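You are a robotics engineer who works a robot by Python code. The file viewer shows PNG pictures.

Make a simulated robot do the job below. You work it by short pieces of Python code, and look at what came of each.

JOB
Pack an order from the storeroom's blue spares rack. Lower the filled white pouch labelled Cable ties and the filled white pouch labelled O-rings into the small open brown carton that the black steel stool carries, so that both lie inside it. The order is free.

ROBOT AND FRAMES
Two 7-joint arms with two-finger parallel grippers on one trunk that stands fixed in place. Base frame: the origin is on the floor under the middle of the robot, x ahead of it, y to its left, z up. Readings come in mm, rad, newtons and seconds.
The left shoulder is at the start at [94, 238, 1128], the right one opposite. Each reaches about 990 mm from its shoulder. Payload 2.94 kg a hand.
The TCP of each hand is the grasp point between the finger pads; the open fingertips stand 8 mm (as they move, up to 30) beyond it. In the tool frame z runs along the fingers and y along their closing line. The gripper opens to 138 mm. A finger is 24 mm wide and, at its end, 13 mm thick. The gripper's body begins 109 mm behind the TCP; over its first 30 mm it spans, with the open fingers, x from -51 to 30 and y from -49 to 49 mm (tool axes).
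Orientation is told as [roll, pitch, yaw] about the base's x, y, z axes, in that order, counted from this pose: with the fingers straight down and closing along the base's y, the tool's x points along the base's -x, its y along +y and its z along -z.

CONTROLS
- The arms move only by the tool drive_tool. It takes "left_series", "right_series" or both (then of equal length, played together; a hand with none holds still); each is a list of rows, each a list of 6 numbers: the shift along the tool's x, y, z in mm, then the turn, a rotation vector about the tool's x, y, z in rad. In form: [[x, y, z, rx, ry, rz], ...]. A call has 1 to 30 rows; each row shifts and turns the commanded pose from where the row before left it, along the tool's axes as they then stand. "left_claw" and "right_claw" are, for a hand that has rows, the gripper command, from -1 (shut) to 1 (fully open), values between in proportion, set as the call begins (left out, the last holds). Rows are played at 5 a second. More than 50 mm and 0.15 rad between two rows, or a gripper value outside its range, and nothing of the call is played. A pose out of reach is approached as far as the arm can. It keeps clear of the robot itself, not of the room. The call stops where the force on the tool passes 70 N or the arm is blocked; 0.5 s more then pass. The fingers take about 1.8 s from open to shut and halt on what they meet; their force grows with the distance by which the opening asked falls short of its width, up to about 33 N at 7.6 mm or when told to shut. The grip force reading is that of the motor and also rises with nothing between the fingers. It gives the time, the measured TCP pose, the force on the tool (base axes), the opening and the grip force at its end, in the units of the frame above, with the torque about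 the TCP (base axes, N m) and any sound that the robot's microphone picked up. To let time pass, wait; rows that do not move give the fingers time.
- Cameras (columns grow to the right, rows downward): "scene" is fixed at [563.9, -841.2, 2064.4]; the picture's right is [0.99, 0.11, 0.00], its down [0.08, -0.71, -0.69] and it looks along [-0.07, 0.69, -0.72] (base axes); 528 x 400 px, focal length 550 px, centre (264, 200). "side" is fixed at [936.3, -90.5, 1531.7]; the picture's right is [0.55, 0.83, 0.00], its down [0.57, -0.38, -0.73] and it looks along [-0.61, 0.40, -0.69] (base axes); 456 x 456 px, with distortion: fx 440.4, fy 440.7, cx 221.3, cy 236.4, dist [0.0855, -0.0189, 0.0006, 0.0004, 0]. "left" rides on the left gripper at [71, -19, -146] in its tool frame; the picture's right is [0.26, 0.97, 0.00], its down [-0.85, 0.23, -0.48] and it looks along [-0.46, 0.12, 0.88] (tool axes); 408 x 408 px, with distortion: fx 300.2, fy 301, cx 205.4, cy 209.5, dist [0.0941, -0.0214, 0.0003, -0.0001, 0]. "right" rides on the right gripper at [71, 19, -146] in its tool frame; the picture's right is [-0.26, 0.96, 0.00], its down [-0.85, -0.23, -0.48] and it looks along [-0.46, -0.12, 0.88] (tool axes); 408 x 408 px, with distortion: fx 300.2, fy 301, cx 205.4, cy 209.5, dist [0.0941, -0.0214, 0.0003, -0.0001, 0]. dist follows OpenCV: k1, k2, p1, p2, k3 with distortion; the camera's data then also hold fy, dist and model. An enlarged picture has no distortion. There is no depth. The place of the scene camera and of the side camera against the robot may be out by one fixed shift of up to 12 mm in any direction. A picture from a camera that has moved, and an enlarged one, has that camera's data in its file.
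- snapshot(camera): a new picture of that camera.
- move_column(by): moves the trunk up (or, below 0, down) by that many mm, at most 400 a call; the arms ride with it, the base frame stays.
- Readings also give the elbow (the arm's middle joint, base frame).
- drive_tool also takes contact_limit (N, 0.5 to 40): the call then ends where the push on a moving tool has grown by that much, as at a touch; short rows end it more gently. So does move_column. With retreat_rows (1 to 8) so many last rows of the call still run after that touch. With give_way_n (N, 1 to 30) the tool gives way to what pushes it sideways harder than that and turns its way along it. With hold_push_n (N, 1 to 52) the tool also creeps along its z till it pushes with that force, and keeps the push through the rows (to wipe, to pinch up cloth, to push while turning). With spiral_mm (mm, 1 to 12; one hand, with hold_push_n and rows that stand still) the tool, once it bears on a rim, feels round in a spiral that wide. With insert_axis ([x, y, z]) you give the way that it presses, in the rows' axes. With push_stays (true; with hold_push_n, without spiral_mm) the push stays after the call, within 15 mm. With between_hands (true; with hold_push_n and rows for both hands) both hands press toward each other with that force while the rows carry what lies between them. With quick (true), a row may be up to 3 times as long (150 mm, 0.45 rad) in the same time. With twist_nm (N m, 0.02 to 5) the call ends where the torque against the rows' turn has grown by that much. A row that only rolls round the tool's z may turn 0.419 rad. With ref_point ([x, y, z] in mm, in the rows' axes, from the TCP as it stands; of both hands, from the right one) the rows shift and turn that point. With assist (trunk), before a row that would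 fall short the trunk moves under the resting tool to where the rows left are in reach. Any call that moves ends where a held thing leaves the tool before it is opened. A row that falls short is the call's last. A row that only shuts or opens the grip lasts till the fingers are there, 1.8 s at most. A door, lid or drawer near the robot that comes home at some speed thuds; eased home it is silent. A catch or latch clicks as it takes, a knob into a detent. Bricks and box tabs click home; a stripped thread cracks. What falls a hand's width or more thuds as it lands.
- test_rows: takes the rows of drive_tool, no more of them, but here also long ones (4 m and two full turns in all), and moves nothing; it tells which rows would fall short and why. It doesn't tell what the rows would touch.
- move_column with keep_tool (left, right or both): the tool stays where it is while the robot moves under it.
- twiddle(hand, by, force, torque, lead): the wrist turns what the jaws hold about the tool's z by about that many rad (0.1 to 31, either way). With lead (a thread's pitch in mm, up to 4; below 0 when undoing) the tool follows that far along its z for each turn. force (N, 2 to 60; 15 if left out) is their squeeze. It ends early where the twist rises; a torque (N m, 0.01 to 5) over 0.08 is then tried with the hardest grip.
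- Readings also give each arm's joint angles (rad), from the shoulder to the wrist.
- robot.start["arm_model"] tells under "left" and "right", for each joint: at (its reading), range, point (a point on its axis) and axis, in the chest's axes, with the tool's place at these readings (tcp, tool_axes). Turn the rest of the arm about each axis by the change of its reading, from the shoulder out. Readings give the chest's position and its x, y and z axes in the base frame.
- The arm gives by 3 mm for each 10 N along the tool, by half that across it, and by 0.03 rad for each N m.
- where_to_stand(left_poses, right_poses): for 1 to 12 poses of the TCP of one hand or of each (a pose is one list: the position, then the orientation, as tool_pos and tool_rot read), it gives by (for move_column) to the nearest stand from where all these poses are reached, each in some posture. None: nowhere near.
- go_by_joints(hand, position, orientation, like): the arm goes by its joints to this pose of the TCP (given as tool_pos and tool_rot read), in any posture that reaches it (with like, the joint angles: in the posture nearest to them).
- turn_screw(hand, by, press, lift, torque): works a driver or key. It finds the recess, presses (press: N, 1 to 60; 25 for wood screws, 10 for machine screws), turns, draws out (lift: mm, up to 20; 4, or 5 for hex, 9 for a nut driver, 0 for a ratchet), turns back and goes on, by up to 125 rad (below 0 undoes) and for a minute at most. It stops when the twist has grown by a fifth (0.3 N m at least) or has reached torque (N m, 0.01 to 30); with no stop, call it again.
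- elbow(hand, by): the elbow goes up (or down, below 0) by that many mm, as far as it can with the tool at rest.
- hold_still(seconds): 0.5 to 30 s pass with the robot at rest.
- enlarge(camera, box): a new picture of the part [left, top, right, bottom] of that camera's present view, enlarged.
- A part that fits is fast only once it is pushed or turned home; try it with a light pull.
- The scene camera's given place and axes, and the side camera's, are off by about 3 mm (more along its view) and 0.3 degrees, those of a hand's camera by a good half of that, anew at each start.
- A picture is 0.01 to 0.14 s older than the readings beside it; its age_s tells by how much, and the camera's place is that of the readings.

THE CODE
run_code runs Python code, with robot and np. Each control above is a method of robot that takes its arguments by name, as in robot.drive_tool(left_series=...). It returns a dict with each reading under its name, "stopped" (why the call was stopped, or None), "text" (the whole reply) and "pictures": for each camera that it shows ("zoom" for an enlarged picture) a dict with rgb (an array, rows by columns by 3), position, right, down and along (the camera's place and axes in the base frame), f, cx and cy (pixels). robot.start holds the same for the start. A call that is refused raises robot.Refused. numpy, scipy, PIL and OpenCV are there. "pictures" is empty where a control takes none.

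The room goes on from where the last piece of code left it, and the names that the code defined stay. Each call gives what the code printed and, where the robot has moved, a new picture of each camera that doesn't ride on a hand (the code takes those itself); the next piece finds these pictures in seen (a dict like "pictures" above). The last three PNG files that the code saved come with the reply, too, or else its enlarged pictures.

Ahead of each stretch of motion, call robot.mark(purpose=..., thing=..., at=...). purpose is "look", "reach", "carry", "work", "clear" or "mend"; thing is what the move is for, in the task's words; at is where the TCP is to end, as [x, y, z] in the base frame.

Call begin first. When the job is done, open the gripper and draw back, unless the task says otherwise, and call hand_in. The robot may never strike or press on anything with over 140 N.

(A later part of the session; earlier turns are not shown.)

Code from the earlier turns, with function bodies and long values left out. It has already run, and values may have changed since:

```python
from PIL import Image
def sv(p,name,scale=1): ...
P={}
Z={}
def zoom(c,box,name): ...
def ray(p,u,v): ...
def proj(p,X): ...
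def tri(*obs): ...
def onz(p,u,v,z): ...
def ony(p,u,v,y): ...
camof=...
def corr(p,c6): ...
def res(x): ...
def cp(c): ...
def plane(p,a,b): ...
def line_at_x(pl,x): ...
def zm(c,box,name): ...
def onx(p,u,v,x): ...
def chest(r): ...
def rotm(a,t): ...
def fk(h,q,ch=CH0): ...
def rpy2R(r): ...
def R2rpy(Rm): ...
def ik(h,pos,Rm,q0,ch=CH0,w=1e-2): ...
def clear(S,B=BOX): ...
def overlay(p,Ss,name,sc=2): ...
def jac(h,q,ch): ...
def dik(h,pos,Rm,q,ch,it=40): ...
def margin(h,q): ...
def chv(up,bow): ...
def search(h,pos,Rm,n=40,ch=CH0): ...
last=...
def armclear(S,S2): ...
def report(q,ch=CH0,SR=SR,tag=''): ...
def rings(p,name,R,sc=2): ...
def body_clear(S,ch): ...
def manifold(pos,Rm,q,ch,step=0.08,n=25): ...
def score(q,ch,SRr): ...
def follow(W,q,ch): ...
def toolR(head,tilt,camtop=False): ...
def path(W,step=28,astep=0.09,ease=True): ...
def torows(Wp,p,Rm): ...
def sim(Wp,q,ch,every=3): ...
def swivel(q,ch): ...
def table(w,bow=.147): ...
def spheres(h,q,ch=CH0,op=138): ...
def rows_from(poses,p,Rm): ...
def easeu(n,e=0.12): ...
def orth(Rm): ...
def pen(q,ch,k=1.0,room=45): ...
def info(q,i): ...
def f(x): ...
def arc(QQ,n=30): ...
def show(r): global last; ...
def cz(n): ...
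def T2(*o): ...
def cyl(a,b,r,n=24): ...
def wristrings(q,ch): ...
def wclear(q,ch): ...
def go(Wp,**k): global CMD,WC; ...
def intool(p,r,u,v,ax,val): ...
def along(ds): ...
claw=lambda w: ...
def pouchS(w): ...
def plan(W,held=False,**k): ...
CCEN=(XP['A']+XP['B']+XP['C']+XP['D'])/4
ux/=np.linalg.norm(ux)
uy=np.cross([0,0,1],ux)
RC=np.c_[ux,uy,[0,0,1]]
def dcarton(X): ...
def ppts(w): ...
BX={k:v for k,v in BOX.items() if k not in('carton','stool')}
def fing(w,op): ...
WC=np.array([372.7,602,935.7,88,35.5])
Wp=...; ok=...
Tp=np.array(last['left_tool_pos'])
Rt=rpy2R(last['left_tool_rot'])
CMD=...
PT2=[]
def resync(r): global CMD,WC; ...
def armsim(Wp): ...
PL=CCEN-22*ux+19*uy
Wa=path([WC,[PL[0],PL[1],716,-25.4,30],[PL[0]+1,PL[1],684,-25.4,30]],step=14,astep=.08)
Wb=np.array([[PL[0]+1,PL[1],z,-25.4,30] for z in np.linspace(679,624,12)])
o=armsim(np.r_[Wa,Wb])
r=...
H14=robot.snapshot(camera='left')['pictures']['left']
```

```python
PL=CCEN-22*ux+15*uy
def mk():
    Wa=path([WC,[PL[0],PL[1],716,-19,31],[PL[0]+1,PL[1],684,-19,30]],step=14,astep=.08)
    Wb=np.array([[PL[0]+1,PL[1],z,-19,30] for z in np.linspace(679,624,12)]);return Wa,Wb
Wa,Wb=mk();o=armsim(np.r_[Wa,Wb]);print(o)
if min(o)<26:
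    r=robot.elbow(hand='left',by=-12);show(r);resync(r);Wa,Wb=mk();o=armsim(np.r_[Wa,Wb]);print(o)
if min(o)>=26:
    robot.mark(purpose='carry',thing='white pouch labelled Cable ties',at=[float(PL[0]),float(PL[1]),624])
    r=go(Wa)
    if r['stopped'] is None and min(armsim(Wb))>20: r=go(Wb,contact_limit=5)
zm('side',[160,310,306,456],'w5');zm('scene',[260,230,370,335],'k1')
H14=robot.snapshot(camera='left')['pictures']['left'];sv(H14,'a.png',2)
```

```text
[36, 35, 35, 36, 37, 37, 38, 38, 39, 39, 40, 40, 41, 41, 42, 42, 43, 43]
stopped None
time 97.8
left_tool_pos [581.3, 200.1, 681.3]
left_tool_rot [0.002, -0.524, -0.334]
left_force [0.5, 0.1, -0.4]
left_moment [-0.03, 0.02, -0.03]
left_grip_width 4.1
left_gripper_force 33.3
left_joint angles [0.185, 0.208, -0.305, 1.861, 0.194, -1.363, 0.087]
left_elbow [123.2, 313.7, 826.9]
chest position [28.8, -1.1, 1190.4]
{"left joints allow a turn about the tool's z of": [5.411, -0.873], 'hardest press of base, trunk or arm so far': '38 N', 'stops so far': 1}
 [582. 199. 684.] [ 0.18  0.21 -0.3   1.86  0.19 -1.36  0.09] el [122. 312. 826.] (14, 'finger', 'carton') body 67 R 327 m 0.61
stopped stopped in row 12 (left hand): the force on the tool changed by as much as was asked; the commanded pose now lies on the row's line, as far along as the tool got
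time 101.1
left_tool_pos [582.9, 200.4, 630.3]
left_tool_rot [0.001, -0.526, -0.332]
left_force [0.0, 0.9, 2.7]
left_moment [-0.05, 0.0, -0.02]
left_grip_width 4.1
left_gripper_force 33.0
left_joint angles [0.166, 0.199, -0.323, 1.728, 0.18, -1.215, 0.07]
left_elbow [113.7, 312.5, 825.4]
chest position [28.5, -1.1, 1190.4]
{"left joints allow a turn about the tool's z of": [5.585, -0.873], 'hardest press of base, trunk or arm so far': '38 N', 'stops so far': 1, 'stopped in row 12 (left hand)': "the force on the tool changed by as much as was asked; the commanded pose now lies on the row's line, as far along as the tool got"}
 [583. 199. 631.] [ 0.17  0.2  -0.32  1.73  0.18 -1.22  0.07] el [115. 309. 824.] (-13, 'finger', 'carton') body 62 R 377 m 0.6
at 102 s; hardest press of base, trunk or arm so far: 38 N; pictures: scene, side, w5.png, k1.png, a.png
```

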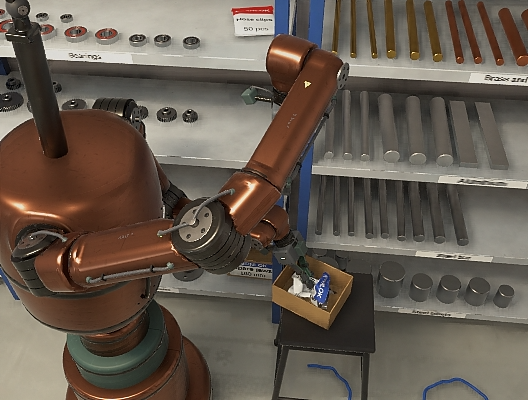

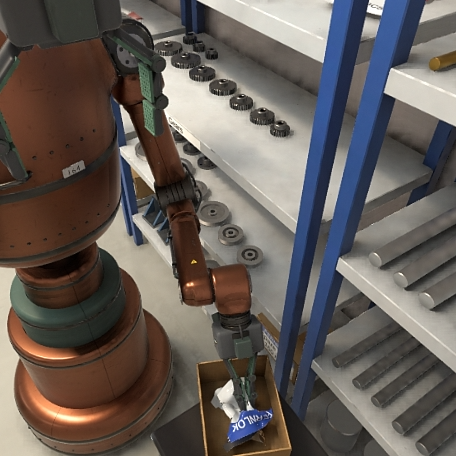

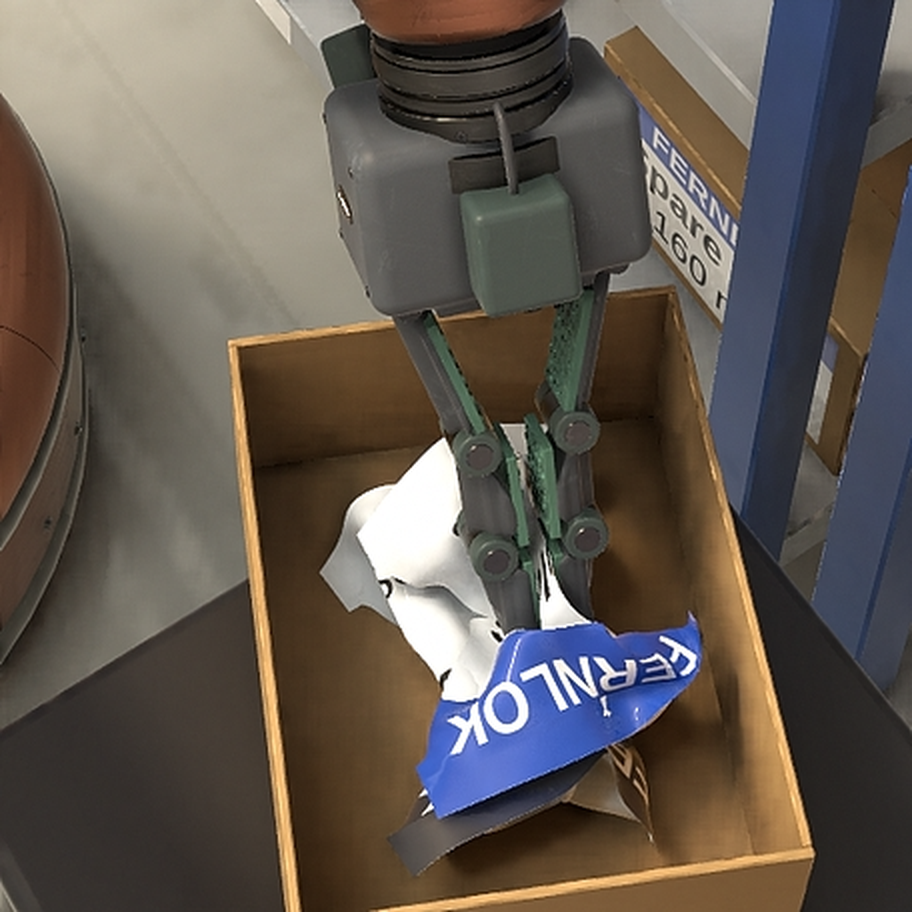

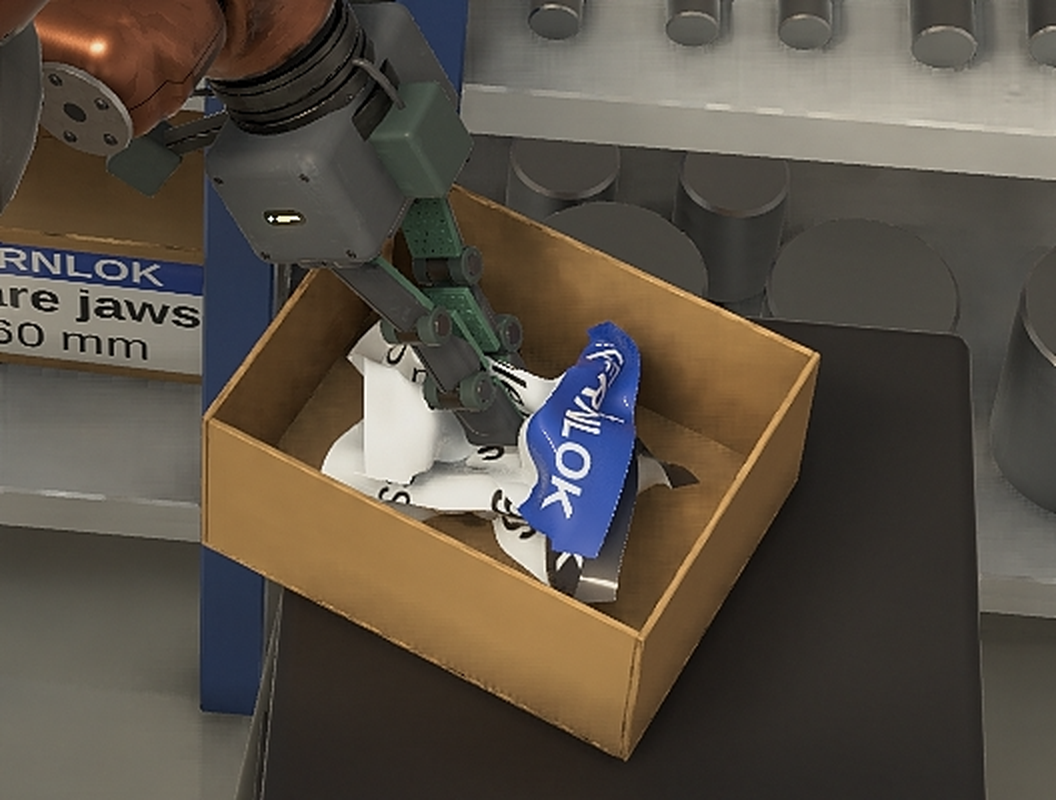

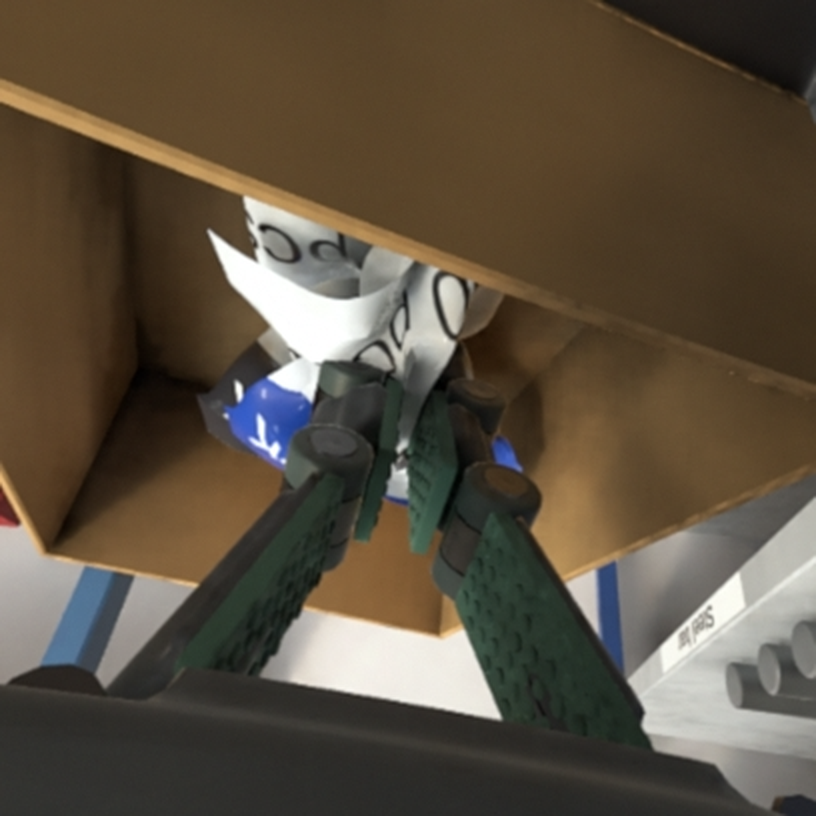

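```python
resync(last)
robot.mark(purpose='clear',thing='white pouch labelled Cable ties',at=[535,205,755])
Wp=along([0,0,-1,-3,-6,-10]);Wp[:,:3]+=np.outer([0,-1,-3,-5,-6,-6],uy)
r=go(Wp,left_claw=claw(72))
zm('side',[160,310,306,456],'w5');zm('scene',[260,230,370,335],'k1')
H14=robot.snapshot(camera='left')['pictures']['left'];sv(H14,'a.png',2)
```

```text
stopped None
time 103.9
left_tool_pos [574.8, 198.0, 637.3]
left_tool_rot [-0.001, -0.523, -0.334]
left_force [1.0, 0.4, 0.6]
left_moment [0.0, 0.0, 0.01]
left_grip_width 71.6
left_gripper_force 0.1
left_joint angles [0.148, 0.195, -0.328, 1.766, 0.171, -1.237, 0.077]
left_elbow [108.2, 308.9, 822.3]
chest position [28.7, -1.1, 1190.4]
{"left joints allow a turn about the tool's z of": [5.585, -0.873], 'hardest press of base, trunk or arm so far': '38 N', 'stops so far': 1}
 [574. 196. 637.] [ 0.15  0.2  -0.33  1.77  0.17 -1.24  0.08] el [108. 308. 822.] (-12, 'finger', 'carton') body 60 R 372 m 0.6
at 104 s; hardest press of base, trunk or arm so far: 38 N; pictures: scene, side, w5.png, k1.png, a.png
```

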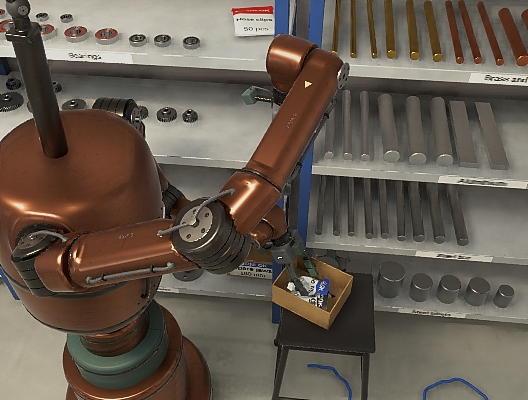

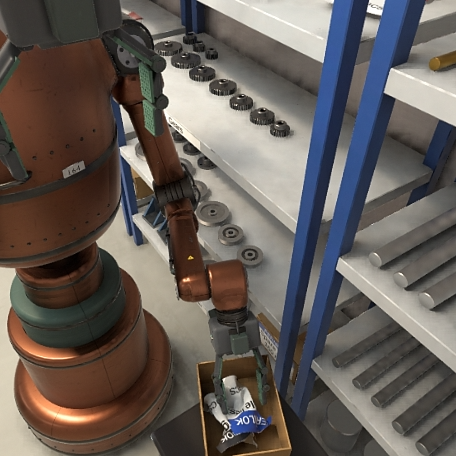

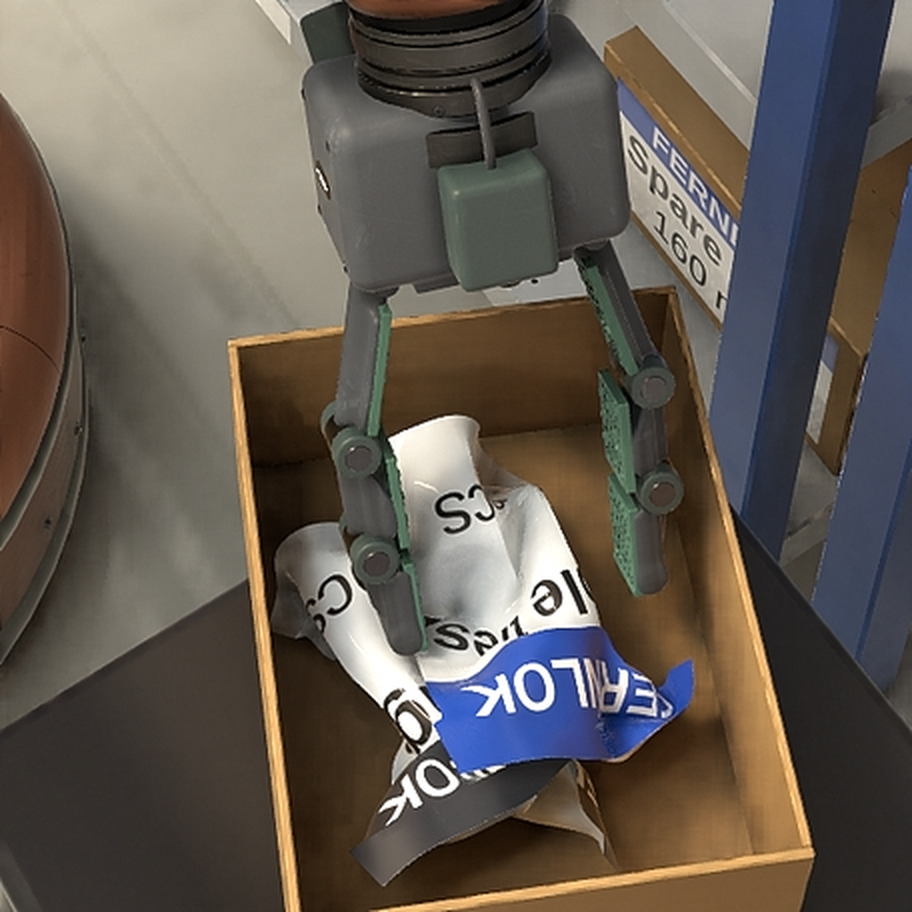

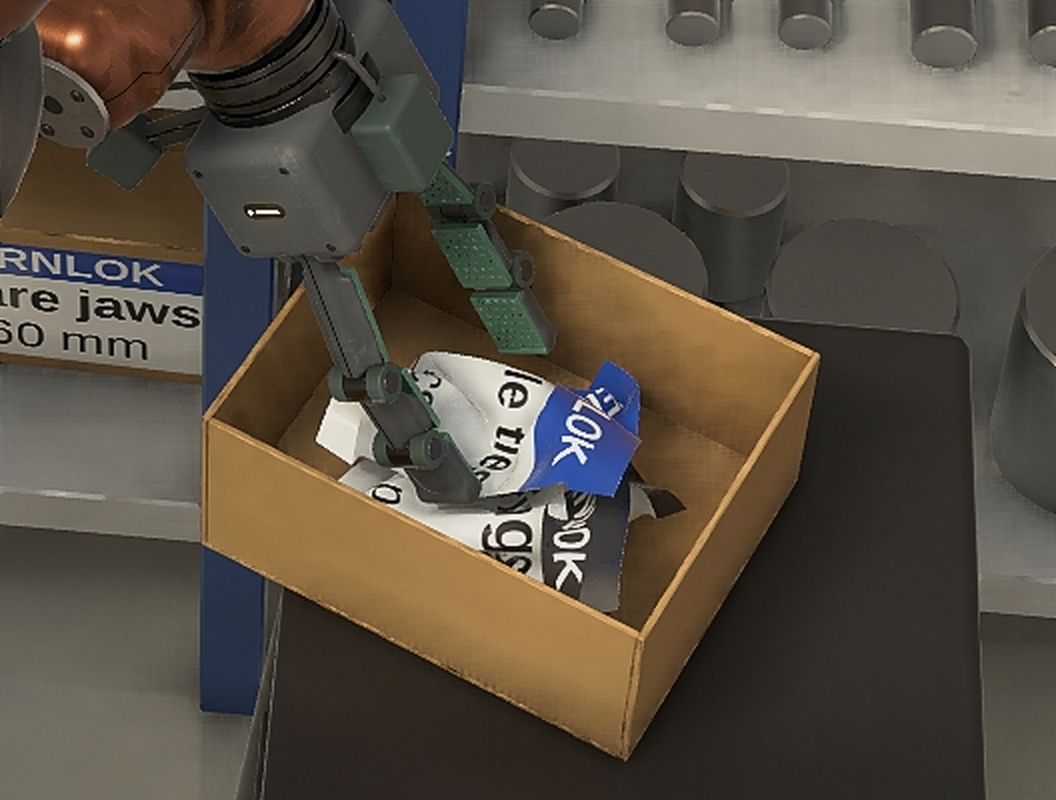

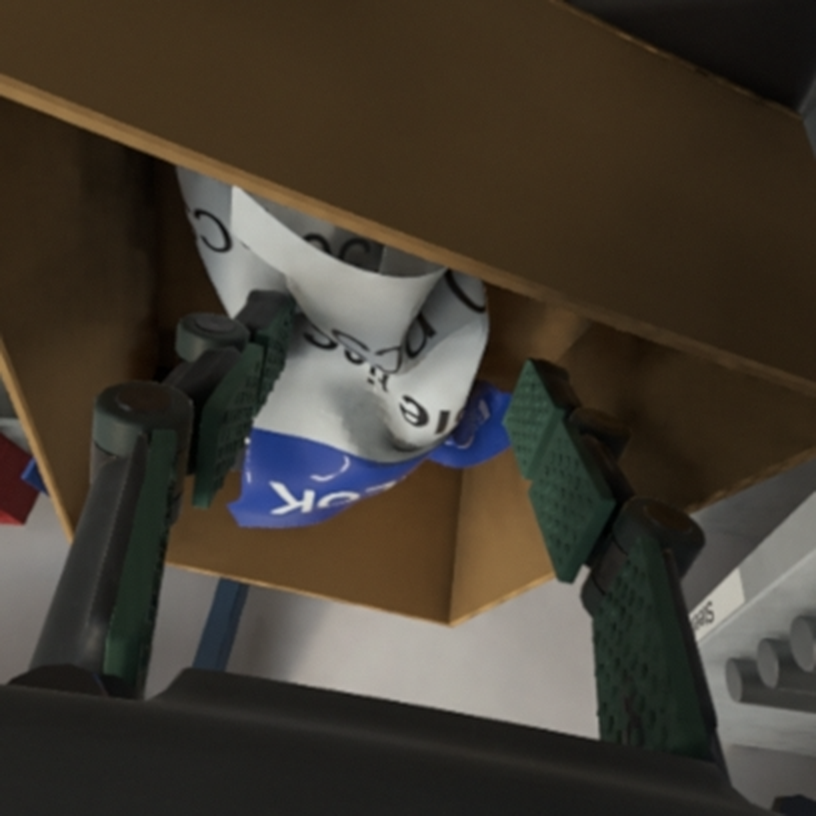

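```python
U=WC.copy();U[:3]+=[-20,7,68];U[3]=-17
Wp=path([WC,U,[530,200,790,-6,32]],step=18,astep=.08);o=armsim(Wp);print(o)
t=robot.test_rows(left_series=torows(Wp,*CMD))['text'];print(t)
if min(o)>30 and t.startswith('every'):
    robot.mark(purpose='clear',thing='white pouch labelled Cable ties',at=[530,200,790])
    r=go(Wp)
zm('side',[170,330,296,456],'f1');zm('scene',[260,240,380,335],'f2')
H15=robot.snapshot(camera='left')['pictures']['left'];sv(H15,'a.png',2)
```

```text
[41, 39, 38, 38, 39, 41, 45, 50, 57, 63, 67]
every row is in reach
stopped None
time 107.1
left_tool_pos [528.1, 198.1, 788.0]
left_tool_rot [-0.004, -0.554, -0.106]
left_force [-0.2, 0.8, -1.4]
left_moment [-0.01, 0.04, -0.02]
left_grip_width 71.6
left_gripper_force 0.2
left_joint angles [0.143, 0.124, -0.333, 2.196, -0.019, -1.677, 0.295]
left_elbow [104.1, 287.1, 821.8]
chest position [28.7, -1.1, 1190.4]
{"left joints allow a turn about the tool's z of": [5.411, -0.524], 'hardest press of base, trunk or arm so far': '38 N', 'stops so far': 1}
 [529. 197. 789.] [ 0.14  0.12 -0.33  2.2  -0.02 -1.68  0.3 ] el [105. 281. 819.] (68, 'elbow', 'mid') body 39 R 250 m 0.32
at 107 s; hardest press of base, trunk or arm so far: 38 N; pictures: scene, side, f1.png, f2.png, a.png
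```

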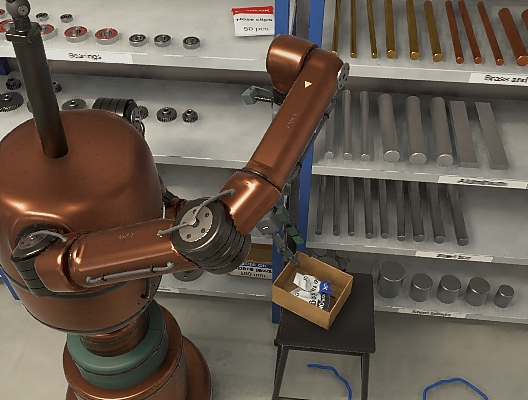

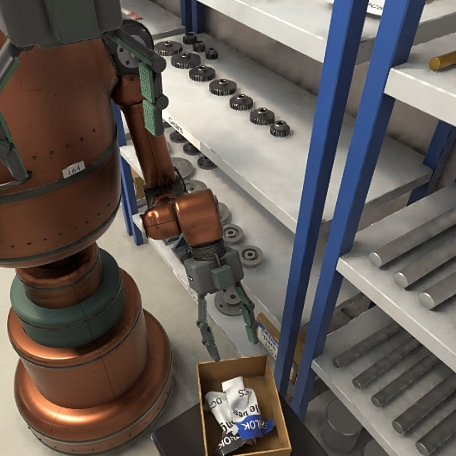

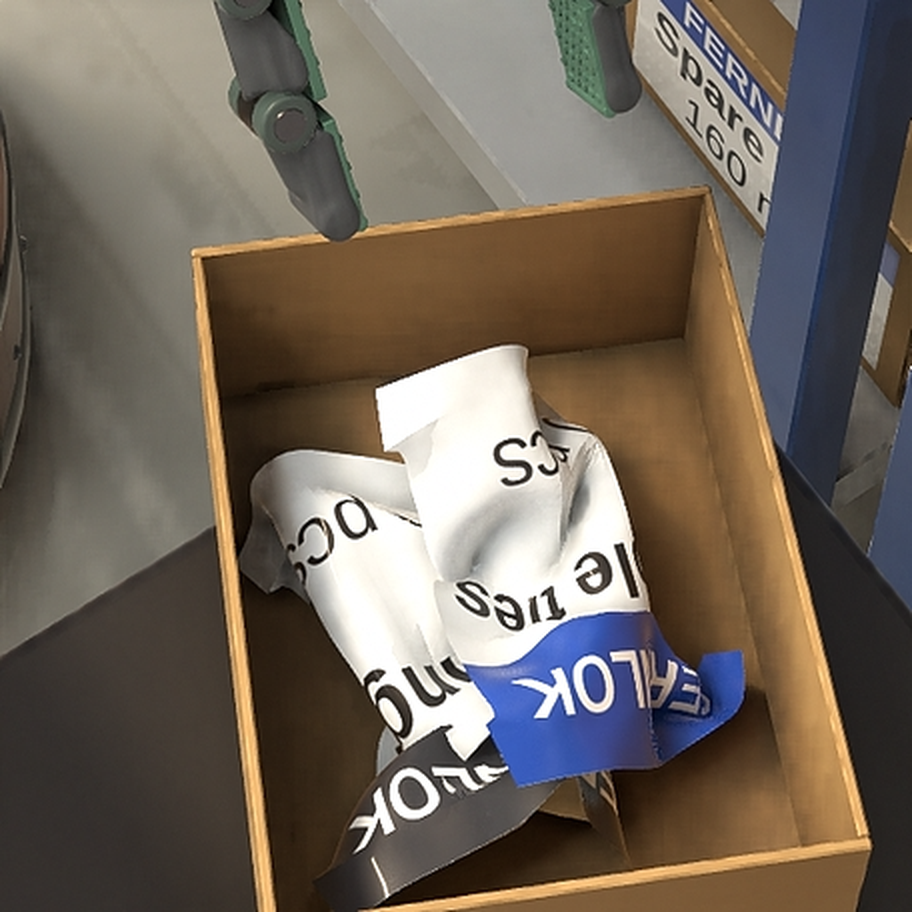

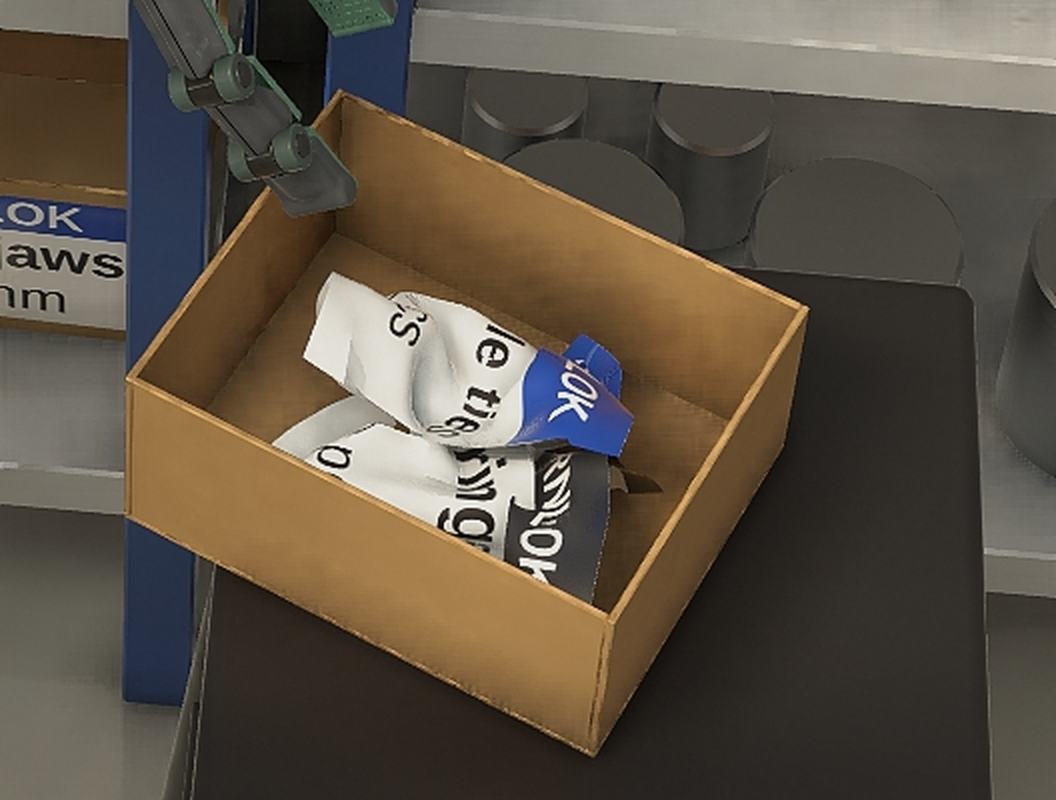

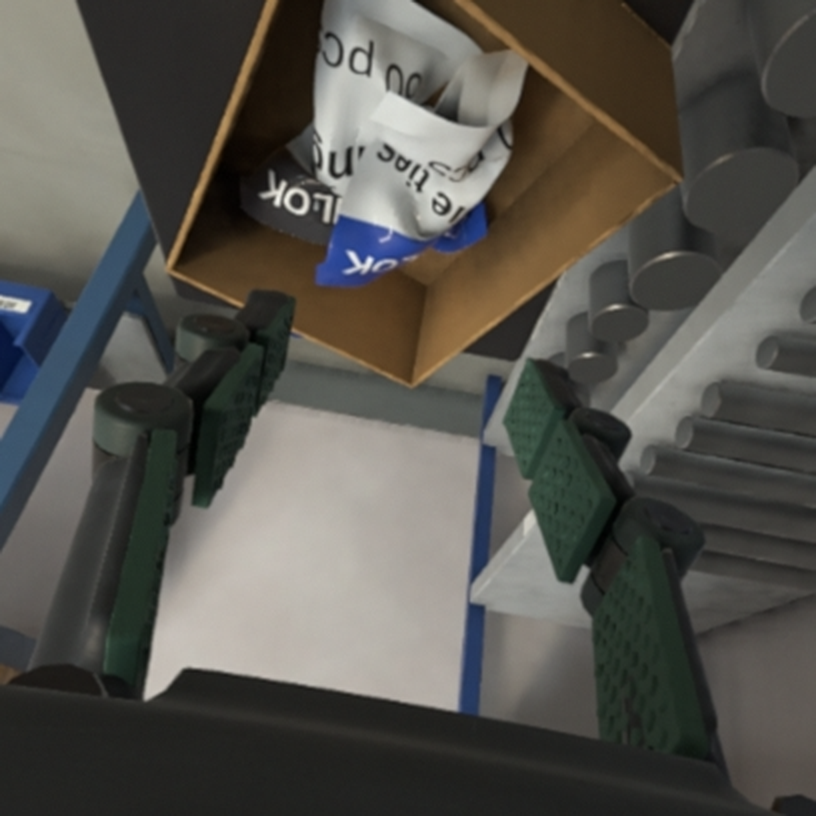

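```python
Z['H15']=H15;camof['H15']='left'
for n,o in[('blue corner',[('f1',517,787,2),('f2',620,457,2),('H15',316,283,2)]),('blue corner2',[('f1',488,722,2),('f2',568,440,2)]),('white corner',[('f1',376,390,2),('f2',303,355,2),('H15',371,119,2)]),('white fold',[('f1',520,347,2),('f2',333,272,2)]),('blue fold',[('f1',660,765,2),('f2',634,419,2)]),('e',[('f1',595,575,2),('f2',492,352,2)]),('K',[('f1',535,698,2),('f2',567,410,2)])]:
    X,e=T2(*o);print(n,(RC.T@(X-CCEN)).round(),e)
a=robot.snapshot(camera='side')['pictures']['side']['rgb'];b=robot.snapshot(camera='scene')['pictures']['scene']['rgb']
Image.fromarray(np.hstack([P['side']['rgb'],a])).save('a.png');Image.fromarray(np.hstack([P['scene']['rgb'],b])).save('b.png')
zm('scene',[260,240,380,335],'f3')
```

```text
blue corner [ 68. -10. -10.] [0.6, 0.3, 0.7]
blue corner2 [ 49. -14.  -9.] [0.5, 0.5]
white corner [-47. -34.   1.] [3.0, 4.3, 2.4]
white fold [-65.  15. -21.] [0.0, 0.0]
blue fold [ 54.  35. -50.] [1.9, 1.9]
e [ -2.  27. -40.] [0.4, 0.4]
K [ 42.   1. -14.] [0.9, 0.9]
at 107 s; hardest press of base, trunk or arm so far: 38 N; pictures: a.png, b.png, f3.png
```

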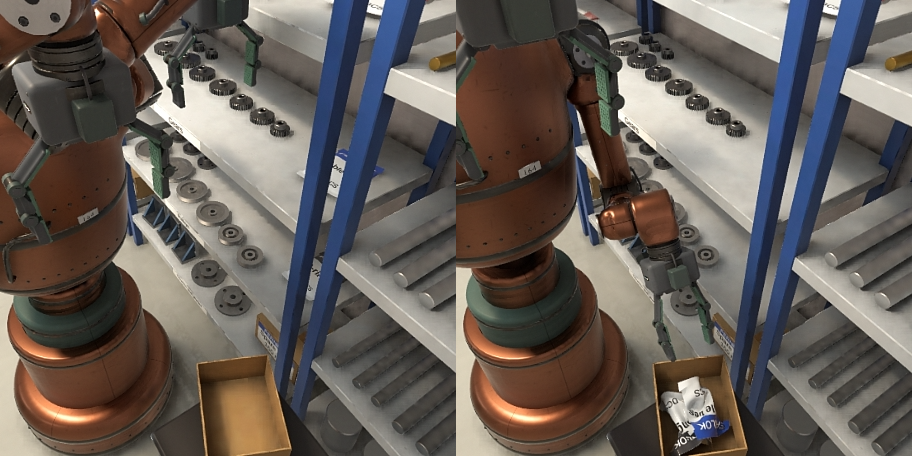

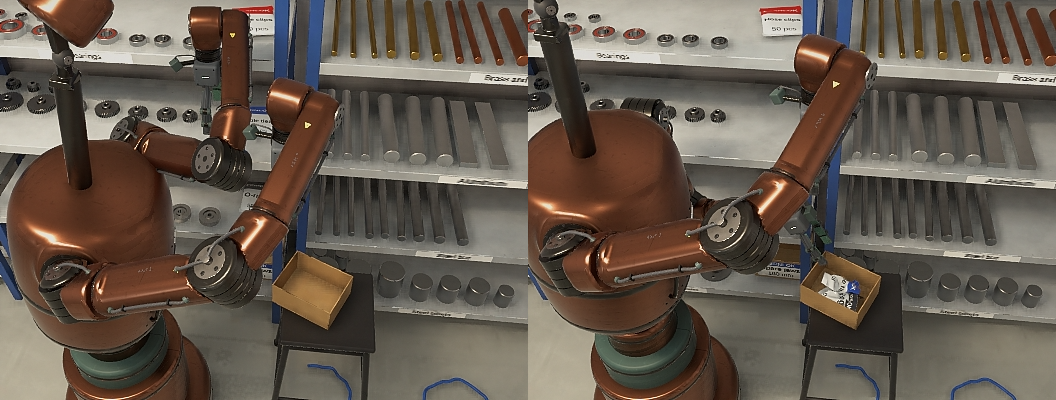

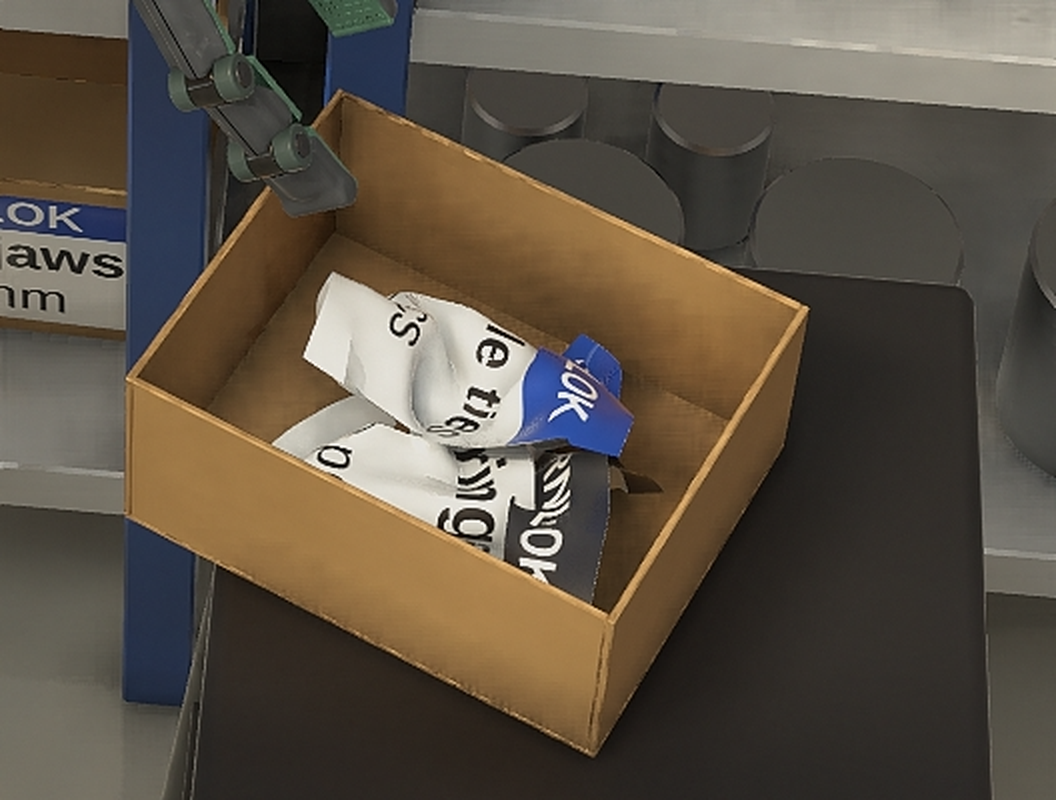

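```python
for n,o in[('white corner',[('f1',376,390,2),('f2',303,355,2),('H15',388,92,2)]),('white corner2',[('f1',383,450,2),('f2',343,381,2),('H15',371,119,2)])]:
    X,e=T2(*o);print(n,(RC.T@(X-CCEN)).round(1),e)
```

```text
white corner [-51.2 -31.5  -8.1] [0.9, 0.9, 0.6]
white corner2 [-34.5 -31.2 -12.5] [0.4, 0.6, 0.3]
at 107 s; hardest press of base, trunk or arm so far: 38 N; pictures: none, as the robot has not moved
```

Request:
hand_in()

```text
Handed in.
```

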